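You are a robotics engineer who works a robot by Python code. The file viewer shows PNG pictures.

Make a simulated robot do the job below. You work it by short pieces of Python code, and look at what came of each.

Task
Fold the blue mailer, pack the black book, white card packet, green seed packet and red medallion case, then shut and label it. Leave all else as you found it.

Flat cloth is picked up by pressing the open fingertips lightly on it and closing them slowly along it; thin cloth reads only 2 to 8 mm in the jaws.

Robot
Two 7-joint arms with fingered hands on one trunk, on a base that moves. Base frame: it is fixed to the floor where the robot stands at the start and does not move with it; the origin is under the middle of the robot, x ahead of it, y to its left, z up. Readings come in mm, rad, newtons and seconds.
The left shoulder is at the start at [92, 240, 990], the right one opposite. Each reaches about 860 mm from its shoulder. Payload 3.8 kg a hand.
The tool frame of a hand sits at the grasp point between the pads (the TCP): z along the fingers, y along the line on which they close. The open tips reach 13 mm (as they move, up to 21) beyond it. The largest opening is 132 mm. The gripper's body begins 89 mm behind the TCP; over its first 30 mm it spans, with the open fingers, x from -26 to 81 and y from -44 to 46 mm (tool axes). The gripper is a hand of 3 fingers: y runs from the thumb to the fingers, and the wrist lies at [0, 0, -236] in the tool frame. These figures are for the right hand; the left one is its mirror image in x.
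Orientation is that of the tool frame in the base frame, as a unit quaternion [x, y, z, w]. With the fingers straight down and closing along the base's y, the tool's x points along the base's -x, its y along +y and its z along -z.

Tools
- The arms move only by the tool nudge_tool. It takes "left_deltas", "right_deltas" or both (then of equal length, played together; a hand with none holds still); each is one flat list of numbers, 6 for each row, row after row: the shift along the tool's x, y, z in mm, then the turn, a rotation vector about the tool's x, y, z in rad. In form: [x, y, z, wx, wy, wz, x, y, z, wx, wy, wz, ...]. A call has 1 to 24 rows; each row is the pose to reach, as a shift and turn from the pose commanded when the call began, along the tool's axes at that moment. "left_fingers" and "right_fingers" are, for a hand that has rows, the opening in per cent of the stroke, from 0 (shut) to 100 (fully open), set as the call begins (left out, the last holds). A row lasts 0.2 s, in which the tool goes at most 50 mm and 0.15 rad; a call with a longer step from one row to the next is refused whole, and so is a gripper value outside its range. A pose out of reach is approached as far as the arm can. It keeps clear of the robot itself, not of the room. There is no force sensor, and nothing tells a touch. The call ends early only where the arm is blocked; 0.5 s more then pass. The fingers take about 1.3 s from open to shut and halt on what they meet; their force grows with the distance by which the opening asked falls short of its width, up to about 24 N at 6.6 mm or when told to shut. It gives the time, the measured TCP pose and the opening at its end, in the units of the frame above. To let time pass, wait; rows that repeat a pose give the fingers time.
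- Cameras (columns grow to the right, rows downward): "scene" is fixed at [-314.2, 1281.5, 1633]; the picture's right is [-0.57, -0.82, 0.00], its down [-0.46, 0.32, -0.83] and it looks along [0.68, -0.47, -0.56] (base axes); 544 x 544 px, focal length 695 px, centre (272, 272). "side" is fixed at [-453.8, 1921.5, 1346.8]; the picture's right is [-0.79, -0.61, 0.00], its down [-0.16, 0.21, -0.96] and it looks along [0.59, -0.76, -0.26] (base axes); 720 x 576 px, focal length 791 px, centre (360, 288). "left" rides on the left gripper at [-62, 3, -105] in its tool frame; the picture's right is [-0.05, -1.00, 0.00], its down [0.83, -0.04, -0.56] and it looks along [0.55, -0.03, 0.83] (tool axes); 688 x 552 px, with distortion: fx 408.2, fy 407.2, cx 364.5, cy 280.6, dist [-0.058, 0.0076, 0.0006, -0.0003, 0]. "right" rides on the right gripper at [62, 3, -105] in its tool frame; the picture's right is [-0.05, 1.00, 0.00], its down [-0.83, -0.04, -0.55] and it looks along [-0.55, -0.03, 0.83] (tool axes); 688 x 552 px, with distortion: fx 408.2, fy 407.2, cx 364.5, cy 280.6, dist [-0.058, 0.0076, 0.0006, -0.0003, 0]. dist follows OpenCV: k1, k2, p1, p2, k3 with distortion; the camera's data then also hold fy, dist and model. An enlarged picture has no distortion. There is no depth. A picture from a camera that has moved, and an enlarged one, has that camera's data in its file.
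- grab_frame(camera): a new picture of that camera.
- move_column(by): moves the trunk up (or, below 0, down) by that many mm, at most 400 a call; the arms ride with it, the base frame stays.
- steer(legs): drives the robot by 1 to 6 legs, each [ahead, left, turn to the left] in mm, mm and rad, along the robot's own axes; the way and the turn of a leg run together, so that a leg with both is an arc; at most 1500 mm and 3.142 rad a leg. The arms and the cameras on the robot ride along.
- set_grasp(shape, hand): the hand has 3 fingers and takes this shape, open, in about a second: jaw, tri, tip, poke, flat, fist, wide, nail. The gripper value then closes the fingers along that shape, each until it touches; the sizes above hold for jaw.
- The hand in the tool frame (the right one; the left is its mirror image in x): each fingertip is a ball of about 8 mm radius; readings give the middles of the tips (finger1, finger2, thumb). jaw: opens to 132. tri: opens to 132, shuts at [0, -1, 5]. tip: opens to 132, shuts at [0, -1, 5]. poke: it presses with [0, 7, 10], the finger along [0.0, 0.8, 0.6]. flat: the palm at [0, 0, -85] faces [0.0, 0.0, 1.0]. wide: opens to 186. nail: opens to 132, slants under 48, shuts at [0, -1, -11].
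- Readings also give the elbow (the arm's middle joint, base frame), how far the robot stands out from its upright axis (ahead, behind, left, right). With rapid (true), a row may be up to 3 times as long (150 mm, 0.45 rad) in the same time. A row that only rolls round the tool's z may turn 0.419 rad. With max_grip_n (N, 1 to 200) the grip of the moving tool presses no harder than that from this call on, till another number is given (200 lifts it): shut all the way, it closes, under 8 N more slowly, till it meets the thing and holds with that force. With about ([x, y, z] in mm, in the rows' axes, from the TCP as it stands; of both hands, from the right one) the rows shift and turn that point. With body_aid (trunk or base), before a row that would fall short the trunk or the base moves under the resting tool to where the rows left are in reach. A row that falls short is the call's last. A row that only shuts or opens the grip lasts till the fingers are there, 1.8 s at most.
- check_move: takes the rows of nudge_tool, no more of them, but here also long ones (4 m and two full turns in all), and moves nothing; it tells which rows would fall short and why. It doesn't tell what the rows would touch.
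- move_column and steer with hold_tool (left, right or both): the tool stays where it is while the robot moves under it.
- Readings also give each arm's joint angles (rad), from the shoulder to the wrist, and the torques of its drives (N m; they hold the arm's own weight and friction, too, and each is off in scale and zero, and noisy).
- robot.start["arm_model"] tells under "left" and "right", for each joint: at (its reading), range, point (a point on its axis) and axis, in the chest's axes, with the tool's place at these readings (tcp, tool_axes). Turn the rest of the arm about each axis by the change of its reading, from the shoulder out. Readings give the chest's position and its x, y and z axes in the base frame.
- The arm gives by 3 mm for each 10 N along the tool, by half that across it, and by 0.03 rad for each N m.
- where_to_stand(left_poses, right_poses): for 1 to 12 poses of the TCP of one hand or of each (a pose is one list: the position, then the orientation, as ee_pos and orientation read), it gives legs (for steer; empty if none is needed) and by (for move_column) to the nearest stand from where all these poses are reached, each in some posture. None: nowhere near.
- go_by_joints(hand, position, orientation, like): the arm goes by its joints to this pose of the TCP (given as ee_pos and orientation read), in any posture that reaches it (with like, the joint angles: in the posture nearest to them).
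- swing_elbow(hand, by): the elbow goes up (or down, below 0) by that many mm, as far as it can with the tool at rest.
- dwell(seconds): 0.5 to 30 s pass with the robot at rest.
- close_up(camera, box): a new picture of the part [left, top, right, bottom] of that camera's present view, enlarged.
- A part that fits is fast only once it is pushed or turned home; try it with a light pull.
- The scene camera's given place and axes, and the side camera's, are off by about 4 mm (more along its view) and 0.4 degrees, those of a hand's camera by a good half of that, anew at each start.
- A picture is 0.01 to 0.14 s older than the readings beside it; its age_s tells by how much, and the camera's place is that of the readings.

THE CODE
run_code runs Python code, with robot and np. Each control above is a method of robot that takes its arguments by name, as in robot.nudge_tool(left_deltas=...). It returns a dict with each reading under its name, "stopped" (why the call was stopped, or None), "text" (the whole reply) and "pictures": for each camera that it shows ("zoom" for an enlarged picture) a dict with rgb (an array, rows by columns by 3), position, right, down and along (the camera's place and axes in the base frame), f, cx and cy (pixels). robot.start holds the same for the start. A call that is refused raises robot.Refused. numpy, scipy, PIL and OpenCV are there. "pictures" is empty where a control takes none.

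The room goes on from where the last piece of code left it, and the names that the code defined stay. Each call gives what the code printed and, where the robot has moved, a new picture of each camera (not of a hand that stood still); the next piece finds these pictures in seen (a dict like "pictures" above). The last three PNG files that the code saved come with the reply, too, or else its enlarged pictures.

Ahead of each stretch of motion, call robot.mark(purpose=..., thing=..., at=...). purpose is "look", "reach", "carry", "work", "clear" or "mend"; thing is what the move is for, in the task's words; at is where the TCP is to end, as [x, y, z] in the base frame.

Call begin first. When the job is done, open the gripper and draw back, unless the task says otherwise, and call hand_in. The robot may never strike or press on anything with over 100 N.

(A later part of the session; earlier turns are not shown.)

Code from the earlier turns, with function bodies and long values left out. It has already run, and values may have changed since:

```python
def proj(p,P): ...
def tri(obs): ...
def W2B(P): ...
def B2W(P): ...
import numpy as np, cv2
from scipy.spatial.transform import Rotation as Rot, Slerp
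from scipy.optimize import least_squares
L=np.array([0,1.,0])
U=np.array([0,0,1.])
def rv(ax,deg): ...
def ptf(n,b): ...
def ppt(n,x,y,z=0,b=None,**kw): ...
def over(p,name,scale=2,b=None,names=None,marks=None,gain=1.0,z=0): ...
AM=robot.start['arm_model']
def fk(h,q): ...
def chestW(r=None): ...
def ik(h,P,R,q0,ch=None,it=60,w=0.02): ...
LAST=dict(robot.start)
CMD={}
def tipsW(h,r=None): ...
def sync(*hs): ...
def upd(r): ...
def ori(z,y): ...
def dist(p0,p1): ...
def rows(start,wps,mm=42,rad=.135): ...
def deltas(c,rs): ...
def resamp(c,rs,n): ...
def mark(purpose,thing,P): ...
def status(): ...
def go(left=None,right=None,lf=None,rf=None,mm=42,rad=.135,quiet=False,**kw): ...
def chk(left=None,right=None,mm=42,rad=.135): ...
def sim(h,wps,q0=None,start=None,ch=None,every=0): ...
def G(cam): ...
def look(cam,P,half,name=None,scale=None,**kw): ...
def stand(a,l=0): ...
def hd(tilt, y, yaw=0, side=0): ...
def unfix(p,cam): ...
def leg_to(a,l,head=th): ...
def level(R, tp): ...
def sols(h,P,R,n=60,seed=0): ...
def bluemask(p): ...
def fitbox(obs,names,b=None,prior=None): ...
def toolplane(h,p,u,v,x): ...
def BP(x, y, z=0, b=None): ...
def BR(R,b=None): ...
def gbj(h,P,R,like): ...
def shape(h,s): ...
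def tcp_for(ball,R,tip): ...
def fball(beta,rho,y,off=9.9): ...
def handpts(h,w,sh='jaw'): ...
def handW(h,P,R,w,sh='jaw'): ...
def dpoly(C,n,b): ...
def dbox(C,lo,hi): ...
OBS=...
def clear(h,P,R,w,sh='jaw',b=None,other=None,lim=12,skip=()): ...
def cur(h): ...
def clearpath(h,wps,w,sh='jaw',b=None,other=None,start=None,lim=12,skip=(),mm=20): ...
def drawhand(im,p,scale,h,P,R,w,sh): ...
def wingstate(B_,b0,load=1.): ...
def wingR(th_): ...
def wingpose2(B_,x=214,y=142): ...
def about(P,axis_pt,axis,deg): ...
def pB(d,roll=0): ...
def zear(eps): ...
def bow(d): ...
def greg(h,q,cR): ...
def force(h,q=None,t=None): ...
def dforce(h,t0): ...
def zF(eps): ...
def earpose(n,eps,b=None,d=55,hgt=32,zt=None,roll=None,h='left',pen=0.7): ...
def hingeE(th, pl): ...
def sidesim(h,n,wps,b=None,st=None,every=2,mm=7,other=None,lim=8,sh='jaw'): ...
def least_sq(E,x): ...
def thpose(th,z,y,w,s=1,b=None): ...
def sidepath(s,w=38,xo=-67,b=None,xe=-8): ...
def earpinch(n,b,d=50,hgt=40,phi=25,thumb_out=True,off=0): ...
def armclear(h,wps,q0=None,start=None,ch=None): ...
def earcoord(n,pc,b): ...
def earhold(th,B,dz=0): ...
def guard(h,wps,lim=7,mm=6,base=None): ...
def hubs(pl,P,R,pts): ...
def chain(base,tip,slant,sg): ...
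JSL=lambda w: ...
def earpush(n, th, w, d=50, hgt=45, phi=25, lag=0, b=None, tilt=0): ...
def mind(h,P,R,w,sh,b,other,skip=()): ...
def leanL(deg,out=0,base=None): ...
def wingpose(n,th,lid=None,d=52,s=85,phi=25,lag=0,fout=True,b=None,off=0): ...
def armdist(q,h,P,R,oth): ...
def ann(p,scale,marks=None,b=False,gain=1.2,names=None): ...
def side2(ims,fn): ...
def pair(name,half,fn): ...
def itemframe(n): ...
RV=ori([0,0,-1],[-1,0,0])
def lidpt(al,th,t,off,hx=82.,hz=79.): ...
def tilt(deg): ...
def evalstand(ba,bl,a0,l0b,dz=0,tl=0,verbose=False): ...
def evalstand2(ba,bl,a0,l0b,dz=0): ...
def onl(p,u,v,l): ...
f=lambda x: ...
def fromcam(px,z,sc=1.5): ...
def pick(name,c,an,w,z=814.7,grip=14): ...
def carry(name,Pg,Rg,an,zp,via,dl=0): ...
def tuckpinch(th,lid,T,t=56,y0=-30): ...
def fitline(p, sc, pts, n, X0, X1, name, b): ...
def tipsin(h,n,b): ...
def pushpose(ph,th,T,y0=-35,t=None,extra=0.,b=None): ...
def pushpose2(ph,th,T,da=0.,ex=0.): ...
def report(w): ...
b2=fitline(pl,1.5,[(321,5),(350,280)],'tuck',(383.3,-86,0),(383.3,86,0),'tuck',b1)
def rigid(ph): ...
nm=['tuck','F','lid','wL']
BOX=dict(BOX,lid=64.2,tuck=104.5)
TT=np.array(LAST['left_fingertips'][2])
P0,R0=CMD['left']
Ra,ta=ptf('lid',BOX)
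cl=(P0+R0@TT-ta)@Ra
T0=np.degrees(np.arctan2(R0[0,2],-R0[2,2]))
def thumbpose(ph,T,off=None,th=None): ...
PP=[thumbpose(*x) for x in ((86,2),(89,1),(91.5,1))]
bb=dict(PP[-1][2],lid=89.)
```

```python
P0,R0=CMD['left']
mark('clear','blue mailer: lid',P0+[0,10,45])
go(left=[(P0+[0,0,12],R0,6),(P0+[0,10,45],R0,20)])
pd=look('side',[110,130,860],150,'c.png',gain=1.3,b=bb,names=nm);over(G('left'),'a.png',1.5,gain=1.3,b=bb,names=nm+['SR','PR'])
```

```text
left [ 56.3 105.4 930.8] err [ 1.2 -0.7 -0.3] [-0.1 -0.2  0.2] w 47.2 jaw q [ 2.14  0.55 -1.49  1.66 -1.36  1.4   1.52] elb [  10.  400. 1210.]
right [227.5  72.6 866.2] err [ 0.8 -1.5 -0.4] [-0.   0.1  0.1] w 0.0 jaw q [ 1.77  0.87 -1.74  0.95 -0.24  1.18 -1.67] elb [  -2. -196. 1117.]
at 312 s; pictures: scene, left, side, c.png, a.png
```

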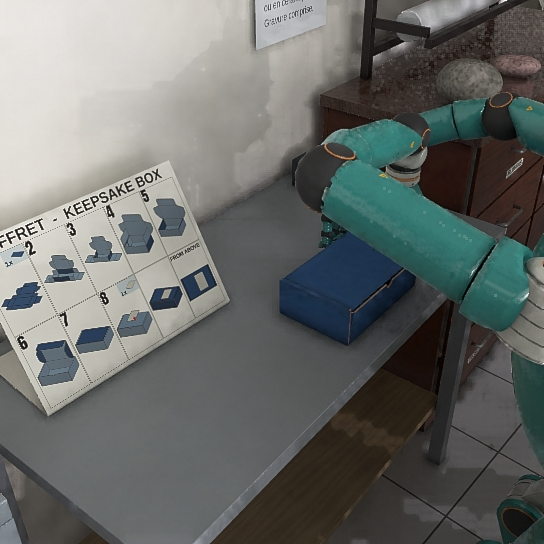

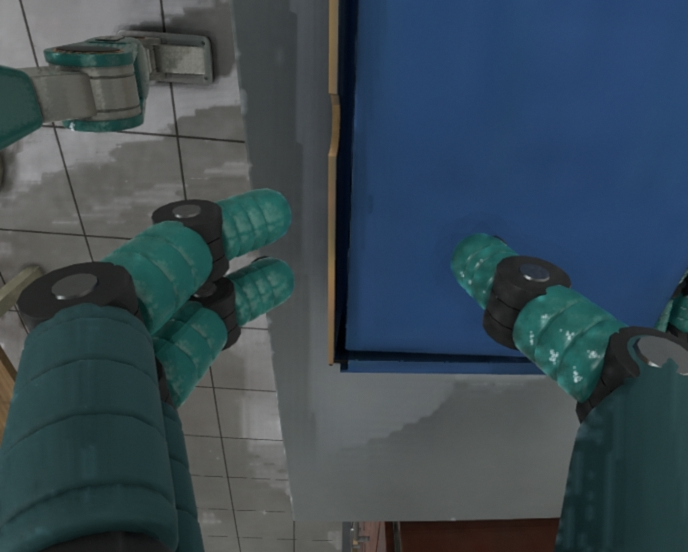

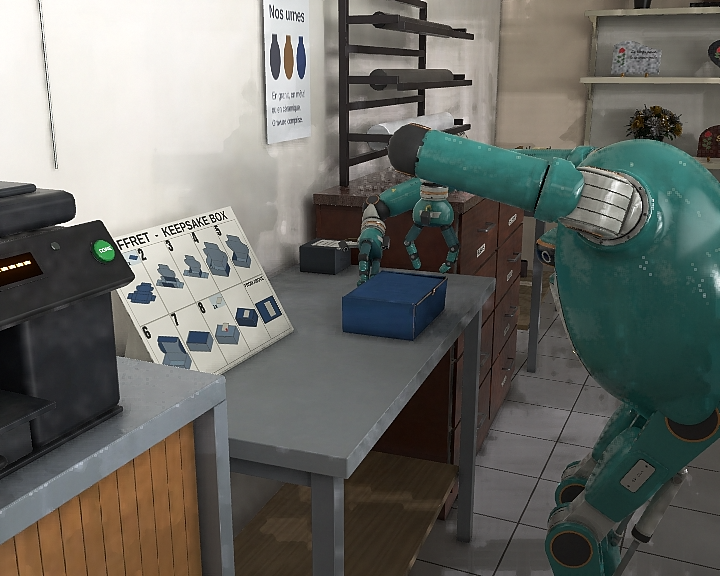

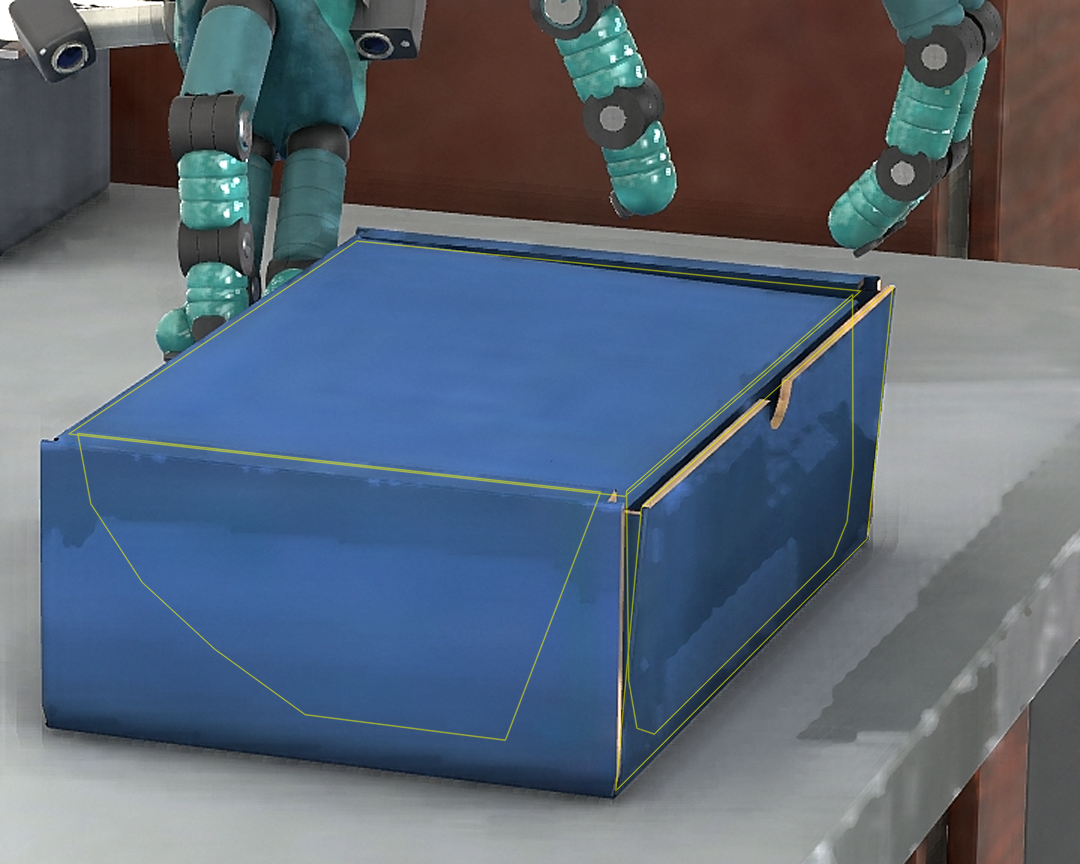

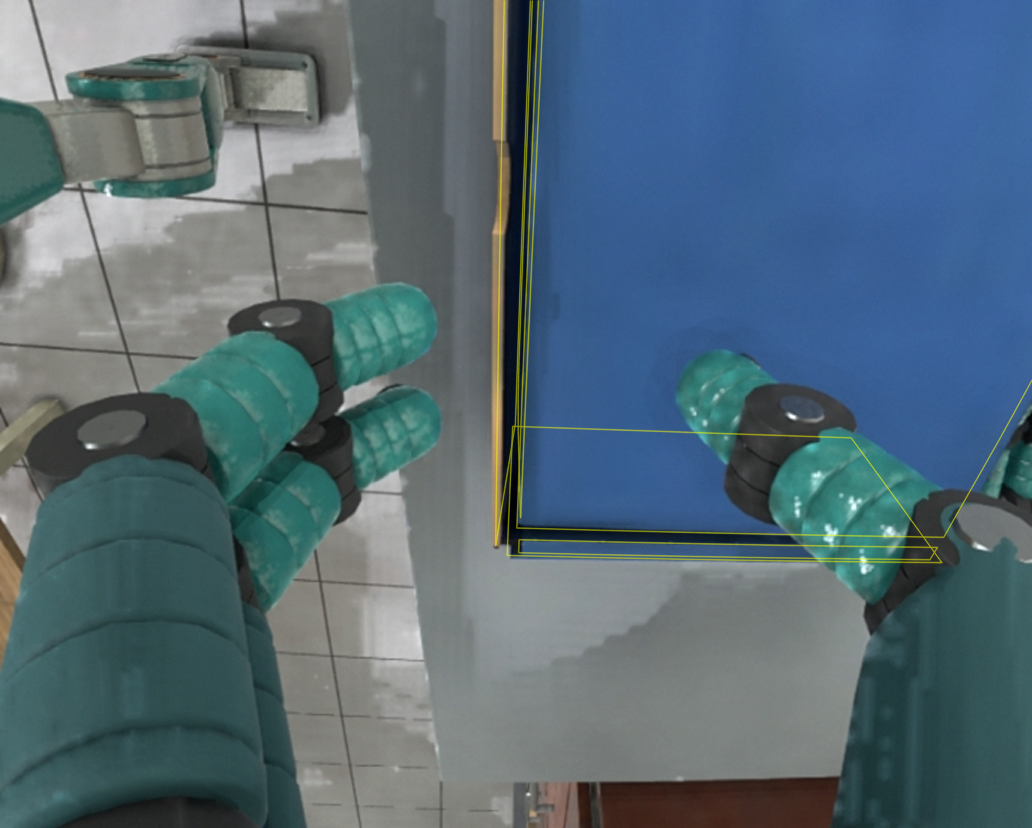

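```python
BOX=dict(BOX,lid=89.7,tuck=88.)
LB=np.array([(492.8,-216.8,876),(493.9,-293,876),(379.5,-293.7,876),(378.7,-217.3,876)])
pd=look('side',LB.mean(0),130,'c.png',b=False,marks=LB,gain=1.2)
def labR(yaw,pitch,up): return rv(U,yaw)@rv(L,pitch)@ori([1,0,0],[0,0,up])
cp,cR=chestW();rg=np.array(AM['right']['range'])
for up,yaw,dl in ((1,-5,5),(1,-10,5),(-1,-16,8)):
    q=np.array([.9,1.,-.54,1.2,-.4,-.2,1.5*up]);P=np.array([386,-255+dl,877.]);R=labR(yaw,8,up)
    q,e,a,pts=ik('right',P,R,q);seg=np.linspace(pts[3],P-R[:,2]*236,12)
    print('pick',up,yaw,q.round(2),round(e,1),'elb',pts[3].round(0),'cab',(dbox(seg,*OBS['cab'])-np.linspace(55,44,12)).min().round(0),clear('right',P,R,22,lim=30,skip=('label',)))
    for db in ((0,0,0),(0,0,55),(-80,0,0),(-80,-50,0)):
        for pit in (20,35):
            P2=BP(-52,-18+dl,108);R2=labR(yaw,pit,up);qq=q
            for pp in rows((P,R),[(P2,R2)],60,.3): qq,e,a,pts=ik('right',*pp,qq,(cp+db,cR),it=30)
            mg=np.minimum(qq-rg[:,0],rg[:,1]-qq);print('   lay',db,pit,qq.round(2),round(e,1),'j',mg.argmin()+1,mg.min().round(2),'elb',pts[3].round(0),'wrist',(P2-R2[:,2]*236).round(0))
```

```text
pick 1 -5 [ 0.88  0.96 -0.52  1.29 -0.4  -0.39  1.5 ] 0.0 elb [-136. -292.  955.] cab 16.0 ['table:thp 27', 'disp:thT 11']
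   lay (0, 0, 0) 20 [ 0.8   0.31 -0.98  2.35 -0.69 -1.85  0.99] 0.1 j 6 0.15 elb [-161. -115.  832.] wrist [-146.  139.  990.]
   lay (0, 0, 0) 35 [ 0.76  0.09 -0.72  2.35 -0.55 -1.97  0.69] 0.1 j 6 0.04 elb [-180.  -51.  820.] wrist [-118.  136. 1044.]
   lay (0, 0, 55) 20 [ 0.61  0.29 -0.96  2.24 -0.8  -1.63  1.03] 0.0 j 4 0.27 elb [-220. -122.  863.] wrist [-146.  139.  990.]
   lay (0, 0, 55) 35 [ 0.83  0.34 -0.92  2.29 -0.38 -1.93  1.08] 0.0 j 6 0.07 elb [-148. -121.  895.] wrist [-118.  136. 1044.]
   lay (-80, 0, 0) 20 [ 0.99  0.43 -0.92  2.16 -0.44 -1.76  1.15] 0.0 j 6 0.25 elb [-182. -136.  876.] wrist [-146.  139.  990.]
   lay (-80, 0, 0) 35 [ 1.22  0.53 -0.93  2.16  0.07 -1.92  1.31] 0.0 j 6 0.09 elb [-126. -144.  941.] wrist [-118.  136. 1044.]
   lay (-80, -50, 0) 20 [ 1.03  0.28 -0.95  2.03 -0.5  -1.77  1.13] 0.0 j 6 0.24 elb [-178. -134.  871.] wrist [-146.  139.  990.]
   lay (-80, -50, 0) 35 [ 1.24  0.36 -0.93  2.03 -0.03 -1.94  1.26] 0.0 j 6 0.06 elb [-126. -139.  927.] wrist [-118.  136. 1044.]
pick 1 -10 [ 0.89  0.93 -0.52  1.31 -0.41 -0.52  1.5 ] 0.0 elb [-131. -284.  950.] cab 30.0 ['table:thp 27', 'disp:thT 11']
   lay (0, 0, 0) 20 [ 0.78  0.23 -0.96  2.29 -0.79 -1.88  0.95] 0.1 j 6 0.12 elb [-172.  -89.  824.] wrist [-144.  158.  990.]
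   lay (0, 0, 0) 35 [ 0.71 -0.03 -0.7   2.3  -0.71 -1.94  0.63] 0.1 j 6 0.07 elb [-203.  -17.  815.] wrist [-116.  153. 1044.]
   lay (0, 0, 55) 20 [ 0.62  0.22 -0.96  2.19 -0.87 -1.68  1.03] 0.0 j 6 0.32 elb [-222. -100.  860.] wrist [-144.  158.  990.]
   lay (0, 0, 55) 35 [ 0.64  0.1  -0.78  2.23 -0.65 -1.84  0.83] 0.0 j 6 0.17 elb [-215.  -61.  861.] wrist [-116.  153. 1044.]
   lay (-80, 0, 0) 20 [ 0.96  0.34 -0.89  2.11 -0.53 -1.8   1.11] 0.0 j 6 0.2 elb [-191. -109.  864.] wrist [-144.  158.  990.]
   lay (-80, 0, 0) 35 [ 1.01  0.25 -0.7   2.1  -0.29 -1.94  0.97] 0.0 j 6 0.06 elb [-180.  -81.  870.] wrist [-116.  153. 1044.]
   lay (-80, -50, 0) 20 [ 1.    0.19 -0.91  1.97 -0.6  -1.8   1.1 ] 0.0 j 6 0.2 elb [-190. -108.  862.] wrist [-144.  158.  990.]
   lay (-80, -50, 0) 35 [ 1.03  0.08 -0.71  1.97 -0.41 -1.92  0.93] 0.0 j 6 0.09 elb [-188.  -76.  867.] wrist [-116.  153. 1044.]
pick -1 -16 [ 0.95  0.92 -0.61  1.32 -0.42 -0.69 -1.58] 0.0 elb [-119. -277.  955.] cab 42.0 ['table:f1p 27', 'cab:cam 25', 'disp:f2T 8']
   lay (0, 0, 0) 20 [ 0.71  0.08 -0.91  2.2  -0.95 -1.85 -2.26] 0.1 j 6 0.16 elb [-200.  -49.  812.] wrist [-139.  183.  990.]
   lay (0, 0, 0) 35 [ 0.67 -0.15 -0.68  2.22 -0.87 -1.9  -2.53] 0.0 j 6 0.11 elb [-223.   17.  817.] wrist [-111.  176. 1044.]
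   lay (0, 0, 55) 20 [ 0.69  0.18 -1.    2.11 -0.91 -1.81 -2.04] 0.0 j 6 0.19 elb [-202.  -81.  866.] wrist [-139.  183.  990.]
   lay (0, 0, 55) 35 [ 0.69  0.06 -0.81  2.16 -0.72 -1.91 -2.24] 0.0 j 6 0.09 elb [-205.  -45.  865.] wrist [-111.  176. 1044.]
   lay (-80, 0, 0) 20 [ 1.02  0.28 -0.92  2.03 -0.58 -1.9  -1.98] 0.0 j 6 0.1 elb [-180.  -87.  870.] wrist [-139.  183.  990.]
   lay (-80, 0, 0) 35 [ 0.92  0.03 -0.59  2.02 -0.57 -1.9  -2.34] 0.0 j 6 0.1 elb [-218.  -21.  846.] wrist [-111.  176. 1044.]
   lay (-80, -50, 0) 20 [ 1.05  0.13 -0.93  1.88 -0.64 -1.9  -1.99] 0.0 j 6 0.11 elb [-181.  -87.  871.] wrist [-139.  183.  990.]
   lay (-80, -50, 0) 35 [ 1.05  0.02 -0.71  1.89 -0.49 -1.97 -2.16] 0.0 j 6 0.04 elb [-187.  -57.  872.] wrist [-111.  176. 1044.]
at 312 s; pictures: c.png
```

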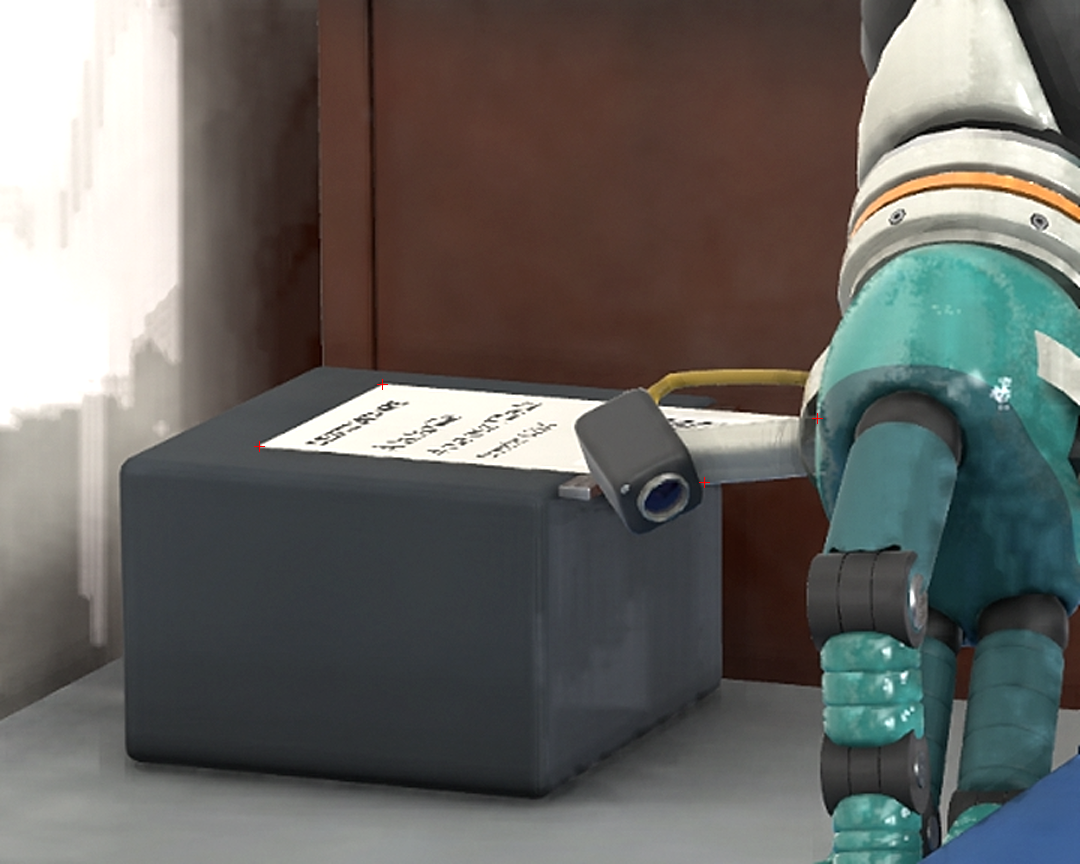

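```python
base0=B2W([*LAST['robot x, y, heading'][:2],0])
def chfor(da,dl,dh,dz=0):
    Rz=rv(U,dh);return base0+[da,dl,dz]+Rz@(cp-base0),Rz@cR
yaw=-8;P=np.array([386,-250,877.]);R=labR(yaw,8,1);q0=ik('right',P,R,np.array([.9,1.,-.54,1.2,-.4,-.2,1.5]))[0]
for da,dl,dh in ((-60,40,-10),(-90,60,-12),(-90,90,-15),(-120,60,-15),(-120,100,-20),(-80,120,-20),(-140,120,-25)):
    ch=chfor(da,dl,dh);o=[]
    for pit in (20,33):
        P2=BP(-52,-13,108);R2=labR(yaw,pit,1);qq=q0
        for pp in rows((P+[da,dl,0],R),[(P2,R2)],60,.3): qq,e,a,pts=ik('right',*pp,qq,ch,it=30)
        o.append(f'q4 {qq[3]:.2f} q6 {qq[5]:.2f} elb {pts[3].round(0)}')
    ql,e,a,pts=ik('left',BP(30,-18,92),RV,np.array(LAST['left_joint angles']),ch)
    print((da,dl,dh),o,'left',round(e,1),ql.round(2),round(np.linalg.norm(BP(30,-18,92+236)-pts[1])))
```

```text
(-60, 40, -10) ['q4 2.14 q6 -1.70 elb [-214. -116.  872.]', 'q4 2.14 q6 -1.86 elb [-169. -123.  919.]'] left 0.0 [ 2.02  0.48 -1.54  0.98 -1.35  1.44  1.08] 575
(-90, 60, -12) ['q4 2.06 q6 -1.60 elb [-241. -115.  889.]', 'q4 2.05 q6 -1.74 elb [-202. -123.  936.]'] left 0.1 [ 2.01  0.38 -1.54  0.71 -1.34  1.47  0.94] 602
(-90, 90, -15) ['q4 2.06 q6 -1.53 elb [-258. -111.  897.]', 'q4 2.05 q6 -1.67 elb [-221. -120.  945.]'] left 0.2 [ 2.01  0.36 -1.54  0.65 -1.33  1.48  0.95] 607
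(-120, 60, -15) ['q4 1.91 q6 -1.50 elb [-267. -109.  903.]', 'q4 1.89 q6 -1.63 elb [-232. -117.  950.]'] left 0.1 [ 1.99  0.36 -1.54  0.52 -1.33  1.5   0.82] 615
(-120, 100, -20) ['q4 1.90 q6 -1.40 elb [-292.  -99.  914.]', 'q4 1.87 q6 -1.52 elb [-259. -108.  963.]'] left 0.1 [ 1.98  0.39 -1.54  0.5  -1.33  1.5   0.86] 615
(-80, 120, -20) ['q4 2.07 q6 -1.46 elb [-278. -104.  905.]', 'q4 2.04 q6 -1.59 elb [-241. -115.  955.]'] left 0.0 [ 2.    0.46 -1.55  0.79 -1.33  1.46  1.07] 595
(-140, 120, -25) ['q4 1.76 q6 -1.28 elb [-323.  -83.  931.]', 'q4 1.72 q6 -1.38 elb [-293.  -92.  982.]'] left 0.2 [ 1.96  0.38 -1.55  0.31 -1.32  1.52  0.77] 622
at 312 s; pictures: none, as the robot has not moved
```

```python
Rlab=labR(-8,8,1);Ppre=np.array([338,-243.5,884.])
qa=np.array(LAST['right_joint angles']);qb=ik('right',Ppre,Rlab,q0)[0]
def fkW(h,q): p,r,pts,axs=fk(h,q);return cR@p+cp,cR@r,pts@cR.T+cp
Pr,Rr=CMD['right']
# orientation: swing z from now to target, roll in step
def zroll(f,g):
    z0,z1=Rr[:,2],Rlab[:,2];ax=np.cross(z0,z1);an=np.degrees(np.arccos(z0@z1));R1=rv(ax,an)@Rr;rl=np.degrees(np.arctan2(np.cross(R1[:,0],Rlab[:,0])@z1,R1[:,0]@Rlab[:,0]))
    return rv(ax,an*f)@Rr,rl
print(zroll(1,1)[1])
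for f in np.linspace(0,1,7):
    P,R,pts=fkW('right',qa+(qb-qa)*f);print(round(f,2),P.round(0),R[:,2].round(2),R[:,1].round(2),pts[3].round(0),clear('right',P,R,20,lim=25))
```

```text
-129.0197768078709
0.0 [226.  74. 866.] [-0.15  0.78 -0.6 ] [-0.01 -0.61 -0.79] [  -4. -193. 1116.] ['B:f2T -1', 'lid:thT 13', 'eBR:f2p 6', 'SR:f2p 4', 'PR:f2p 14', 'IR:f2p 9', 'wR:f2m 12']
0.17 [257.  94. 844.] [ 0.08  0.86 -0.5 ] [-0.55 -0.38 -0.74] [ -18. -214. 1076.] ['B:f2p 2', 'lid:f2p 12', 'eBR:palm 9', 'SR:palm 5', 'PR:palm 9', 'IR:f2p 11', 'wR:f2p 13', 'table:f1T 14']
0.33 [295.  87. 839.] [ 0.34  0.85 -0.39] [-0.87  0.13 -0.48] [ -38. -235. 1041.] ['B:palm 9', 'lid:palm 14', 'eBR:palm 10', 'SR:palm 7', 'PR:palm 11', 'IR:palm 13', 'wR:palm 16', 'table:f1T 10']
0.5 [331.  46. 843.] [ 0.61  0.74 -0.3 ] [-0.78  0.63 -0.04] [ -65. -256. 1010.] ['table:cam -5']
0.67 [358. -27. 853.] [ 0.83  0.51 -0.23] [-0.37  0.81  0.46] [ -96. -277.  985.] ['table:cam 5']
0.83 [ 363. -128.  866.] [ 0.96  0.21 -0.18] [0.04 0.53 0.84] [-132. -297.  967.] ['table:thp 25']
1.0 [ 338. -243.  884.] [ 0.98 -0.14 -0.14] [ 0.14 -0.02  0.99] [-171. -316.  956.] []
at 312 s; pictures: none, as the robot has not moved
```

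```python
Rf=lambda f:fkW('right',qa+(qb-qa)*f)[1]
wr=[(Pr+[9,-12,6],Rr,14),(np.array([248,20,895.]),Rf(.1)),(np.array([280,-45,930.]),Rf(.35)),(np.array([312,-125,935.]),Rf(.62)),(np.array([330,-200,908.]),Rf(.87)),(Ppre,Rlab,25)]
clearpath('right',wr,22,lim=14,other=cur('left'));armclear('right',wr);chk(right=wr)
```

```text
[236.  62. 873.] ['B:f2T 9', 'SR:f2m 13']
   [239.  52. 878.] ['B:f2m 11', 'eBR:f2m 13', 'SR:f2m 11']
   [242.  41. 884.] ['B:f2m 11', 'eBR:f2m 12', 'SR:f2m 10']
   [245.  31. 889.] ['B:f2m 13', 'SR:f2m 11']
   [296. -85. 932.] ['cab:wrist 13']
   [299. -92. 933.] ['cab:wrist 12']
   [301. -98. 933.] ['cab:wrist 11']
   [ 304. -105.  934.] ['cab:wrist 11']
   [ 307. -112.  934.] ['cab:wrist 12']
   [ 309. -118.  935.] ['cab:wrist 13']
arm-cabinet (np.float64(-13.0), array([ 316., -144.,  928.]), array([-147., -349., 1084.])) worst 0.0 margins [1.2  0.66 0.84 0.83 1.59 0.77 1.33] q [ 0.73  0.26  0.44  1.55  0.3  -0.54 -0.21]
right hand would fall short: row 8 (row 8: the arm is stretched; short by 34.0 mm and 4.677 rad; another posture of the arm reaches the last pose; with body_aid the robot looks for a place from which the rows are in reach)
right fingertips at the last pose, as now bent (base frame): [[839.0, 227.0, 885.0], [843.0, 203.0, 884.0], [839.0, 215.0, 879.0]]
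at 312 s; pictures: scene, side
```

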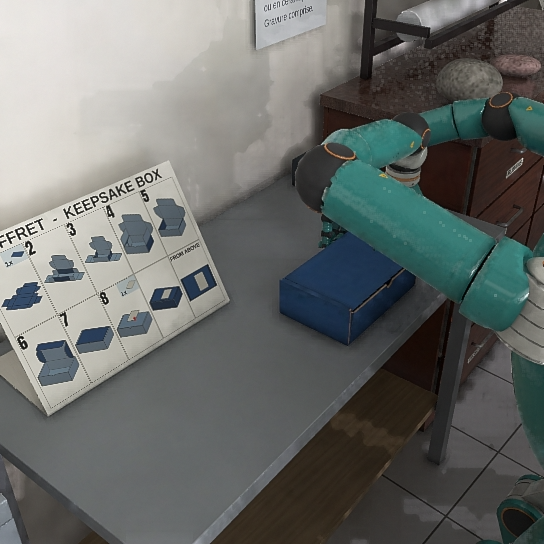

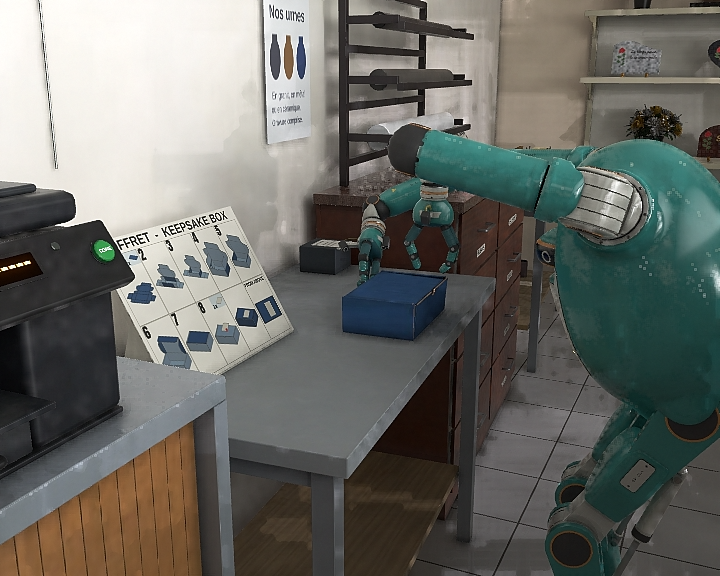

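```python
def ikel(h,P,R,q0,el,it=200):
    # ik with the elbow drawn toward a point
    rg=np.array(AM[h]['range'])
    def res(q):
        p,r,pts=fkW(h,q);return np.r_[(p-P),Rot.from_matrix(r@R.T).as_rotvec()*300,(pts[3]-el)*.02,(q-q0)*.05]
    s=least_squares(res,np.clip(q0,rg[:,0]+.03,rg[:,1]-.03),bounds=(rg[:,0]+.02,rg[:,1]-.02));return s.x
wr=[(Pr+[9,-12,6],Rr,14),(np.array([250,40,893.]),Rr),(np.array([258,25,925.]),Rf(.08))]
clearpath('right',wr,22,lim=9,other=cur('left'));qS=armclear('right',wr)
PE=np.array([322,-222,900.])
qE=ikel('right',PE,Rlab,qb,np.array([-170,-250,900.]));print(qE.round(2))
def jpath(h,qa,qb,w,n=13):
    for f in np.linspace(0,1,n):
        P,R,pts=fkW(h,qa+(qb-qa)*f);seg=np.linspace(pts[3],P-R[:,2]*236,12);rr=np.linspace(55,44,12)
        print(round(f,2),P.round(0),'elb',pts[3].round(0),'cab',(dbox(seg,*OBS['cab'])-rr).min().round(0),'table',(dbox(seg,*OBS['table'])-rr).min().round(0),'box',(dbox(seg,(40,5,800),(210,257,882))-rr).min().round(0),clear(h,P,R,w,lim=30,other=cur('left')))
jpath('right',qS,qE,22)
Pgl=np.array([384.5,-250,877.]);armclear('right',[(Ppre,Rlab),(Pgl,Rlab)],q0=qE,start=(PE,Rlab))
```

```text
arm-cabinet (np.float64(109.0), array([258.,  25., 925.]), array([ -16., -218., 1134.])) worst 0.0 margins [1.17 1.24 0.84 0.69 2.61 0.64 1.32] q [ 1.79  0.97 -1.69  0.89 -0.21  1.24 -1.4 ]
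[ 0.62  0.74 -0.11  1.67 -0.16 -0.6   0.9 ]
0.0 [258.  25. 925.] elb [ -16. -218. 1134.] cab 109.0 table 211.0 box 210.0 []
0.08 [269.  60. 913.] elb [ -17. -220. 1109.] cab 94.0 table 179.0 box 171.0 ['B:f2p 29', 'SR:f2p 26', 'PR:f2p 29']
0.17 [280.  88. 908.] elb [ -21. -223. 1084.] cab 81.0 table 152.0 box 137.0 ['B:f2p 26', 'lid:f2p 26']
0.25 [293. 106. 909.] elb [ -28. -226. 1059.] cab 70.0 table 131.0 box 109.0 []
0.33 [307. 115. 913.] elb [ -37. -229. 1034.] cab 64.0 table 114.0 box 88.0 []
0.42 [322. 111. 920.] elb [ -49. -233. 1011.] cab 64.0 table 102.0 box 75.0 []
0.5 [337.  95. 926.] elb [ -63. -238.  988.] cab 68.0 table 94.0 box 69.0 []
0.58 [351.  66. 931.] elb [ -79. -243.  967.] cab 72.0 table 89.0 box 70.0 []
0.67 [361.  26. 932.] elb [ -98. -248.  947.] cab 77.0 table 86.0 box 77.0 ['B:cam 29', 'SR:cam 27']
0.75 [366. -25. 930.] elb [-119. -253.  928.] cab 79.0 table 77.0 box 90.0 []
0.83 [362. -85. 923.] elb [-142. -258.  912.] cab 79.0 table 69.0 box 108.0 []
0.92 [ 348. -152.  913.] elb [-167. -262.  897.] cab 75.0 table 65.0 box 131.0 []
1.0 [ 322. -222.  900.] elb [-194. -267.  885.] cab 67.0 table 64.0 box 157.0 []
arm-cabinet (np.float64(44.0), array([ 384., -250.,  877.]), array([-145., -247.,  901.])) worst 0.0 margins [1.8  1.12 2.42 0.97 2.69 1.51 2.09] q [ 0.8   0.72 -0.14  1.3  -0.17 -0.39  0.9 ]
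at 312 s; pictures: none, as the robot has not moved
```

```python
mark('clear','blue mailer',wr[-1][0])
go(right=wr,rf=17)
qS=np.array(LAST['right_joint angles']);jpath('right',qS,qE,22,7)
```

```text
left [ 56.1 105.  930.8] err [ 1.1 -1.2 -0.3] [-0.1 -0.2  0.2] w 47.2 jaw q [ 2.14  0.54 -1.49  1.66 -1.36  1.4   1.52] elb [  10.  400. 1210.]
right [258.4  23.4 925.2] err [ 0.4 -1.6  0.2] [-0.1 -0.1  0.3] w 22.5 jaw q [ 1.8   0.97 -1.72  0.88 -0.18  1.25 -1.42] elb [ -14. -216. 1137.]
0.0 [258.  24. 924.] elb [ -14. -216. 1136.] cab 109.0 table 209.0 box 210.0 []
0.17 [279.  88. 904.] elb [ -20. -220. 1085.] cab 83.0 table 149.0 box 135.0 ['B:f2p 23', 'lid:f2p 24']
0.33 [305. 116. 908.] elb [ -36. -227. 1035.] cab 65.0 table 111.0 box 85.0 ['SR:palm 29']
0.5 [336.  98. 921.] elb [ -61. -236.  988.] cab 69.0 table 91.0 box 65.0 []
0.67 [360.  30. 928.] elb [ -97. -247.  947.] cab 78.0 table 84.0 box 74.0 ['B:cam 27', 'eBR:cam 29', 'SR:cam 25']
0.83 [362. -83. 921.] elb [-142. -257.  911.] cab 80.0 table 68.0 box 106.0 []
1.0 [ 322. -222.  900.] elb [-194. -267.  885.] cab 67.0 table 64.0 box 157.0 []
at 314 s; pictures: scene, right, side
```

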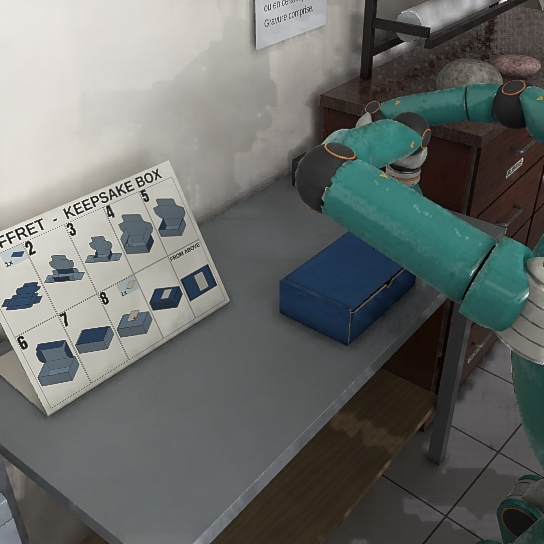

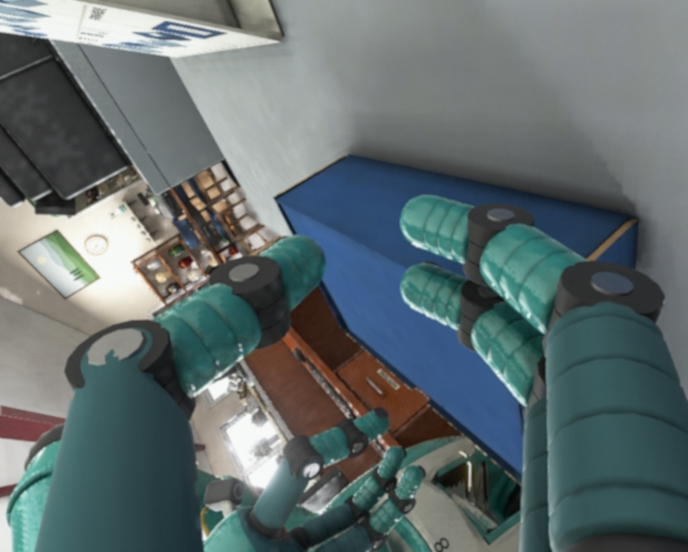

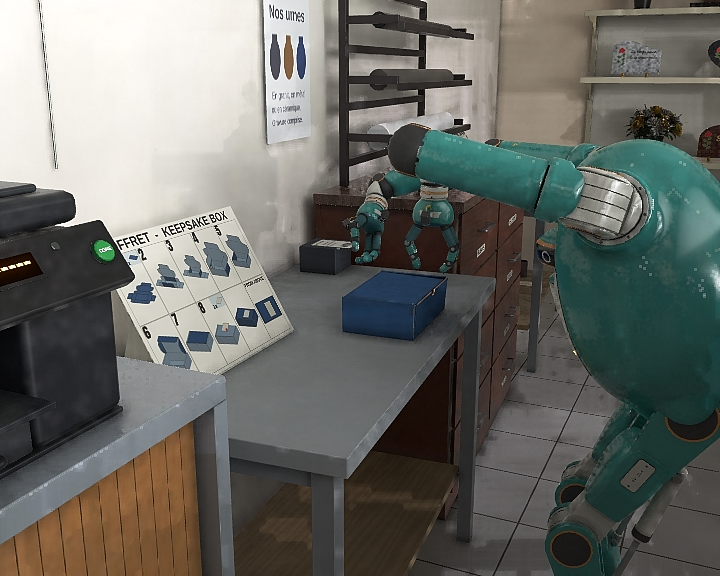

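```python
mark('reach','label',PE)
gbj('right',PE,Rlab,qE)
pr=G('right');over(pr,'a.png',1.5,b=False,marks=LB);pd=look('side',[390,-250,876],130,'c.png',b=False,marks=LB,gain=1.2);ps=look('scene',[400,-250,876],130,'b.png',b=False,marks=LB,gain=1.2)
```

```text
left [ 56.4 105.  931.1] err [ 1.4 -1.2  0. ] [-0.1 -0.2  0.2] w 46.9 jaw q [ 2.17  0.55 -1.51  1.66 -1.34  1.38  1.52] elb [  10.  398. 1213.]
right [ 322.3 -221.9  901.2] err [0.3 0.1 1.2] [ 0.3 -0.  -0.1] w 23.0 jaw q [ 0.63  0.81 -0.16  1.69 -0.19 -0.62  1.  ] elb [-189. -281.  893.]
at 317 s; pictures: scene, right, side, a.png, c.png, b.png
```

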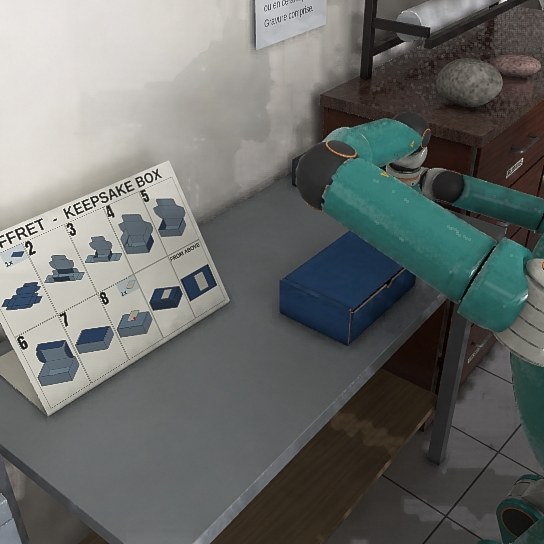

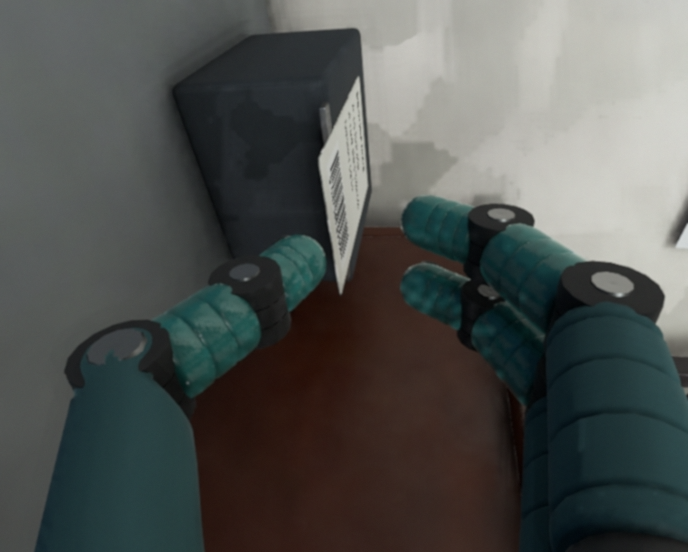

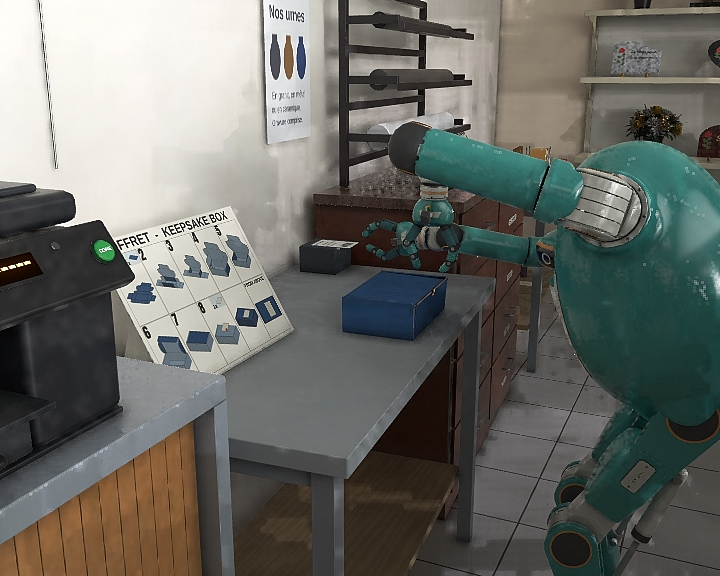

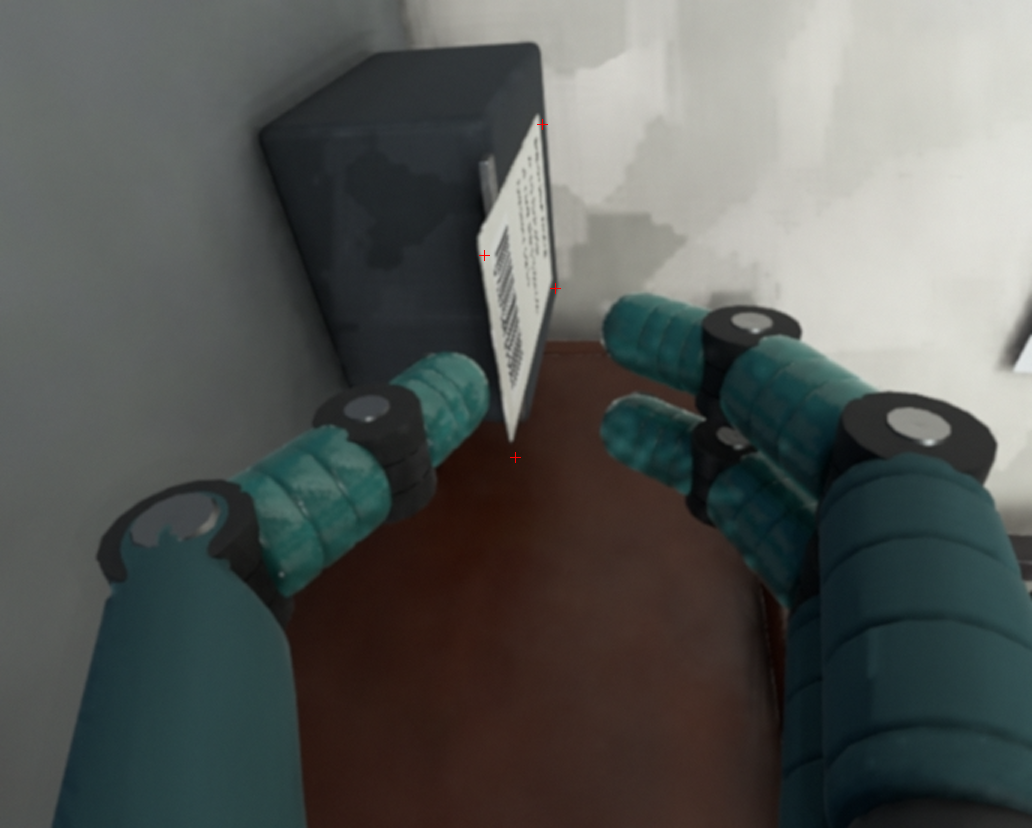

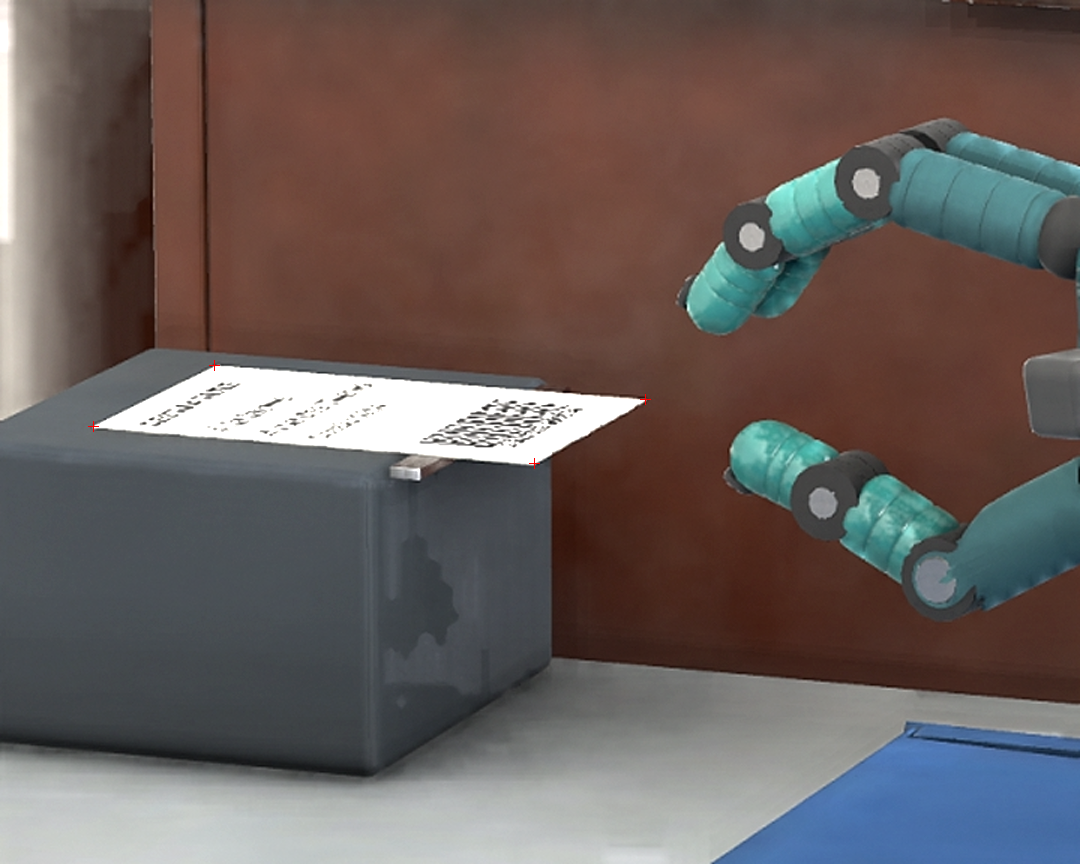

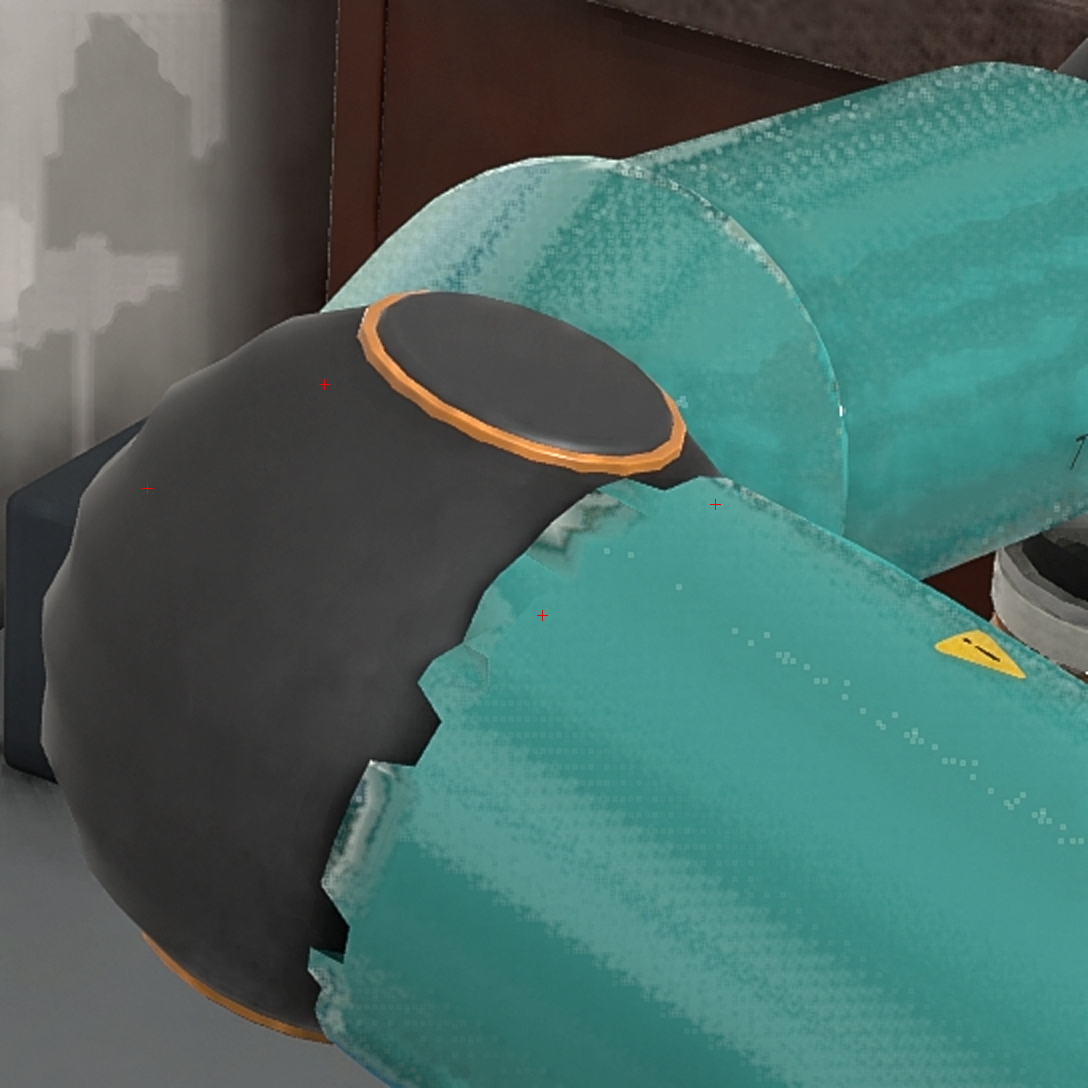

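```python
cs=[((92,427),(538,115)),((215,365),(551,281)),((644,399),(511,442)),((535,464),(479,237))]
LB2=[]
for (u1,v1),(u2,v2) in cs:
    X,r=tri([(pd,u1/1.5,v1/1.5),(pr,u2/1.5,v2/1.5)]);LB2.append(B2W(X));print(B2W(X).round(1),r)
LB2=np.array(LB2);print([np.linalg.norm(LB2[i]-LB2[(i+1)%4]).round(1) for i in range(4)])
T=tipsW('right');print(proj(pd,W2B(T))*1.5,proj(pr,W2B(T))*1.5)
X,r=tri([(pd,420/1.5,469/1.5),(pr,481/1.5,162/1.5)]);print('peel plate',B2W(X).round(1),r)
```

```text
[ 491.4 -212.9  875.7] [1.2, 1.2]
[ 491.7 -287.9  875.9] [1.4, 1.4]
[ 375.7 -282.9  877.5] [1.1, 1.1]
[ 375.8 -210.7  876.8] [0.6, 0.6]
[np.float64(75.0), np.float64(116.1), np.float64(72.2), np.float64(115.6)]
[[709.808436   302.77748351]
 [761.7512143  284.09552292]
 [757.69781629 461.01841511]] [[650.63674932 338.82425874]
 [647.70345178 443.28219332]
 [450.12610248 402.20420534]]
peel plate [ 400.8 -200.4  874.5] [1.8, 1.8]
at 317 s; pictures: none, as the robot has not moved
```

```python
sync('right');Rg=labR(-8,4,1);Pgl=np.array([384.,-250.5,877.8])
wr=[(np.array([345,-243,882.]),Rg,18),(Pgl+[-16,2,0],Rg,14),(Pgl,Rg,9)]
clearpath('right',wr,22,lim=14,skip=('label',));armclear('right',wr)
mark('reach','label',Pgl)
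go(right=wr)
pr=G('right');over(pr,'a.png',1.5,b=False,marks=LB2);pd=look('side',[390,-250,876],110,'c.png',b=False,gain=1.2);print(tipsW('right').round(1))
```

```text
[ 384. -250.  878.] ['disp:thT 12']
arm-cabinet (np.float64(47.0), array([ 368., -248.,  878.]), array([-163., -247.,  885.])) worst 0.0 margins [1.82 1.09 2.45 1.02 2.49 1.59 1.95] q [ 0.79  0.69 -0.11  1.29 -0.37 -0.32  1.05]
left [ 56.4 105.  930.9] err [ 1.4 -1.2 -0.2] [-0.1 -0.2  0.2] w 46.9 jaw q [ 2.17  0.55 -1.51  1.66 -1.34  1.38  1.52] elb [  10.  395. 1212.]
right [ 383.3 -250.4  877.4] err [-0.7  0.1 -0.4] [-0.2  0.   0.2] w 23.0 jaw q [ 0.78  0.68 -0.11  1.29 -0.36 -0.31  1.03] elb [-151. -241.  890.]
[[ 391.8 -239.4  895.9]
 [ 387.6 -262.9  896.4]
 [ 386.3 -250.4  856.3]]
at 319 s; pictures: scene, right, side, a.png, c.png
```

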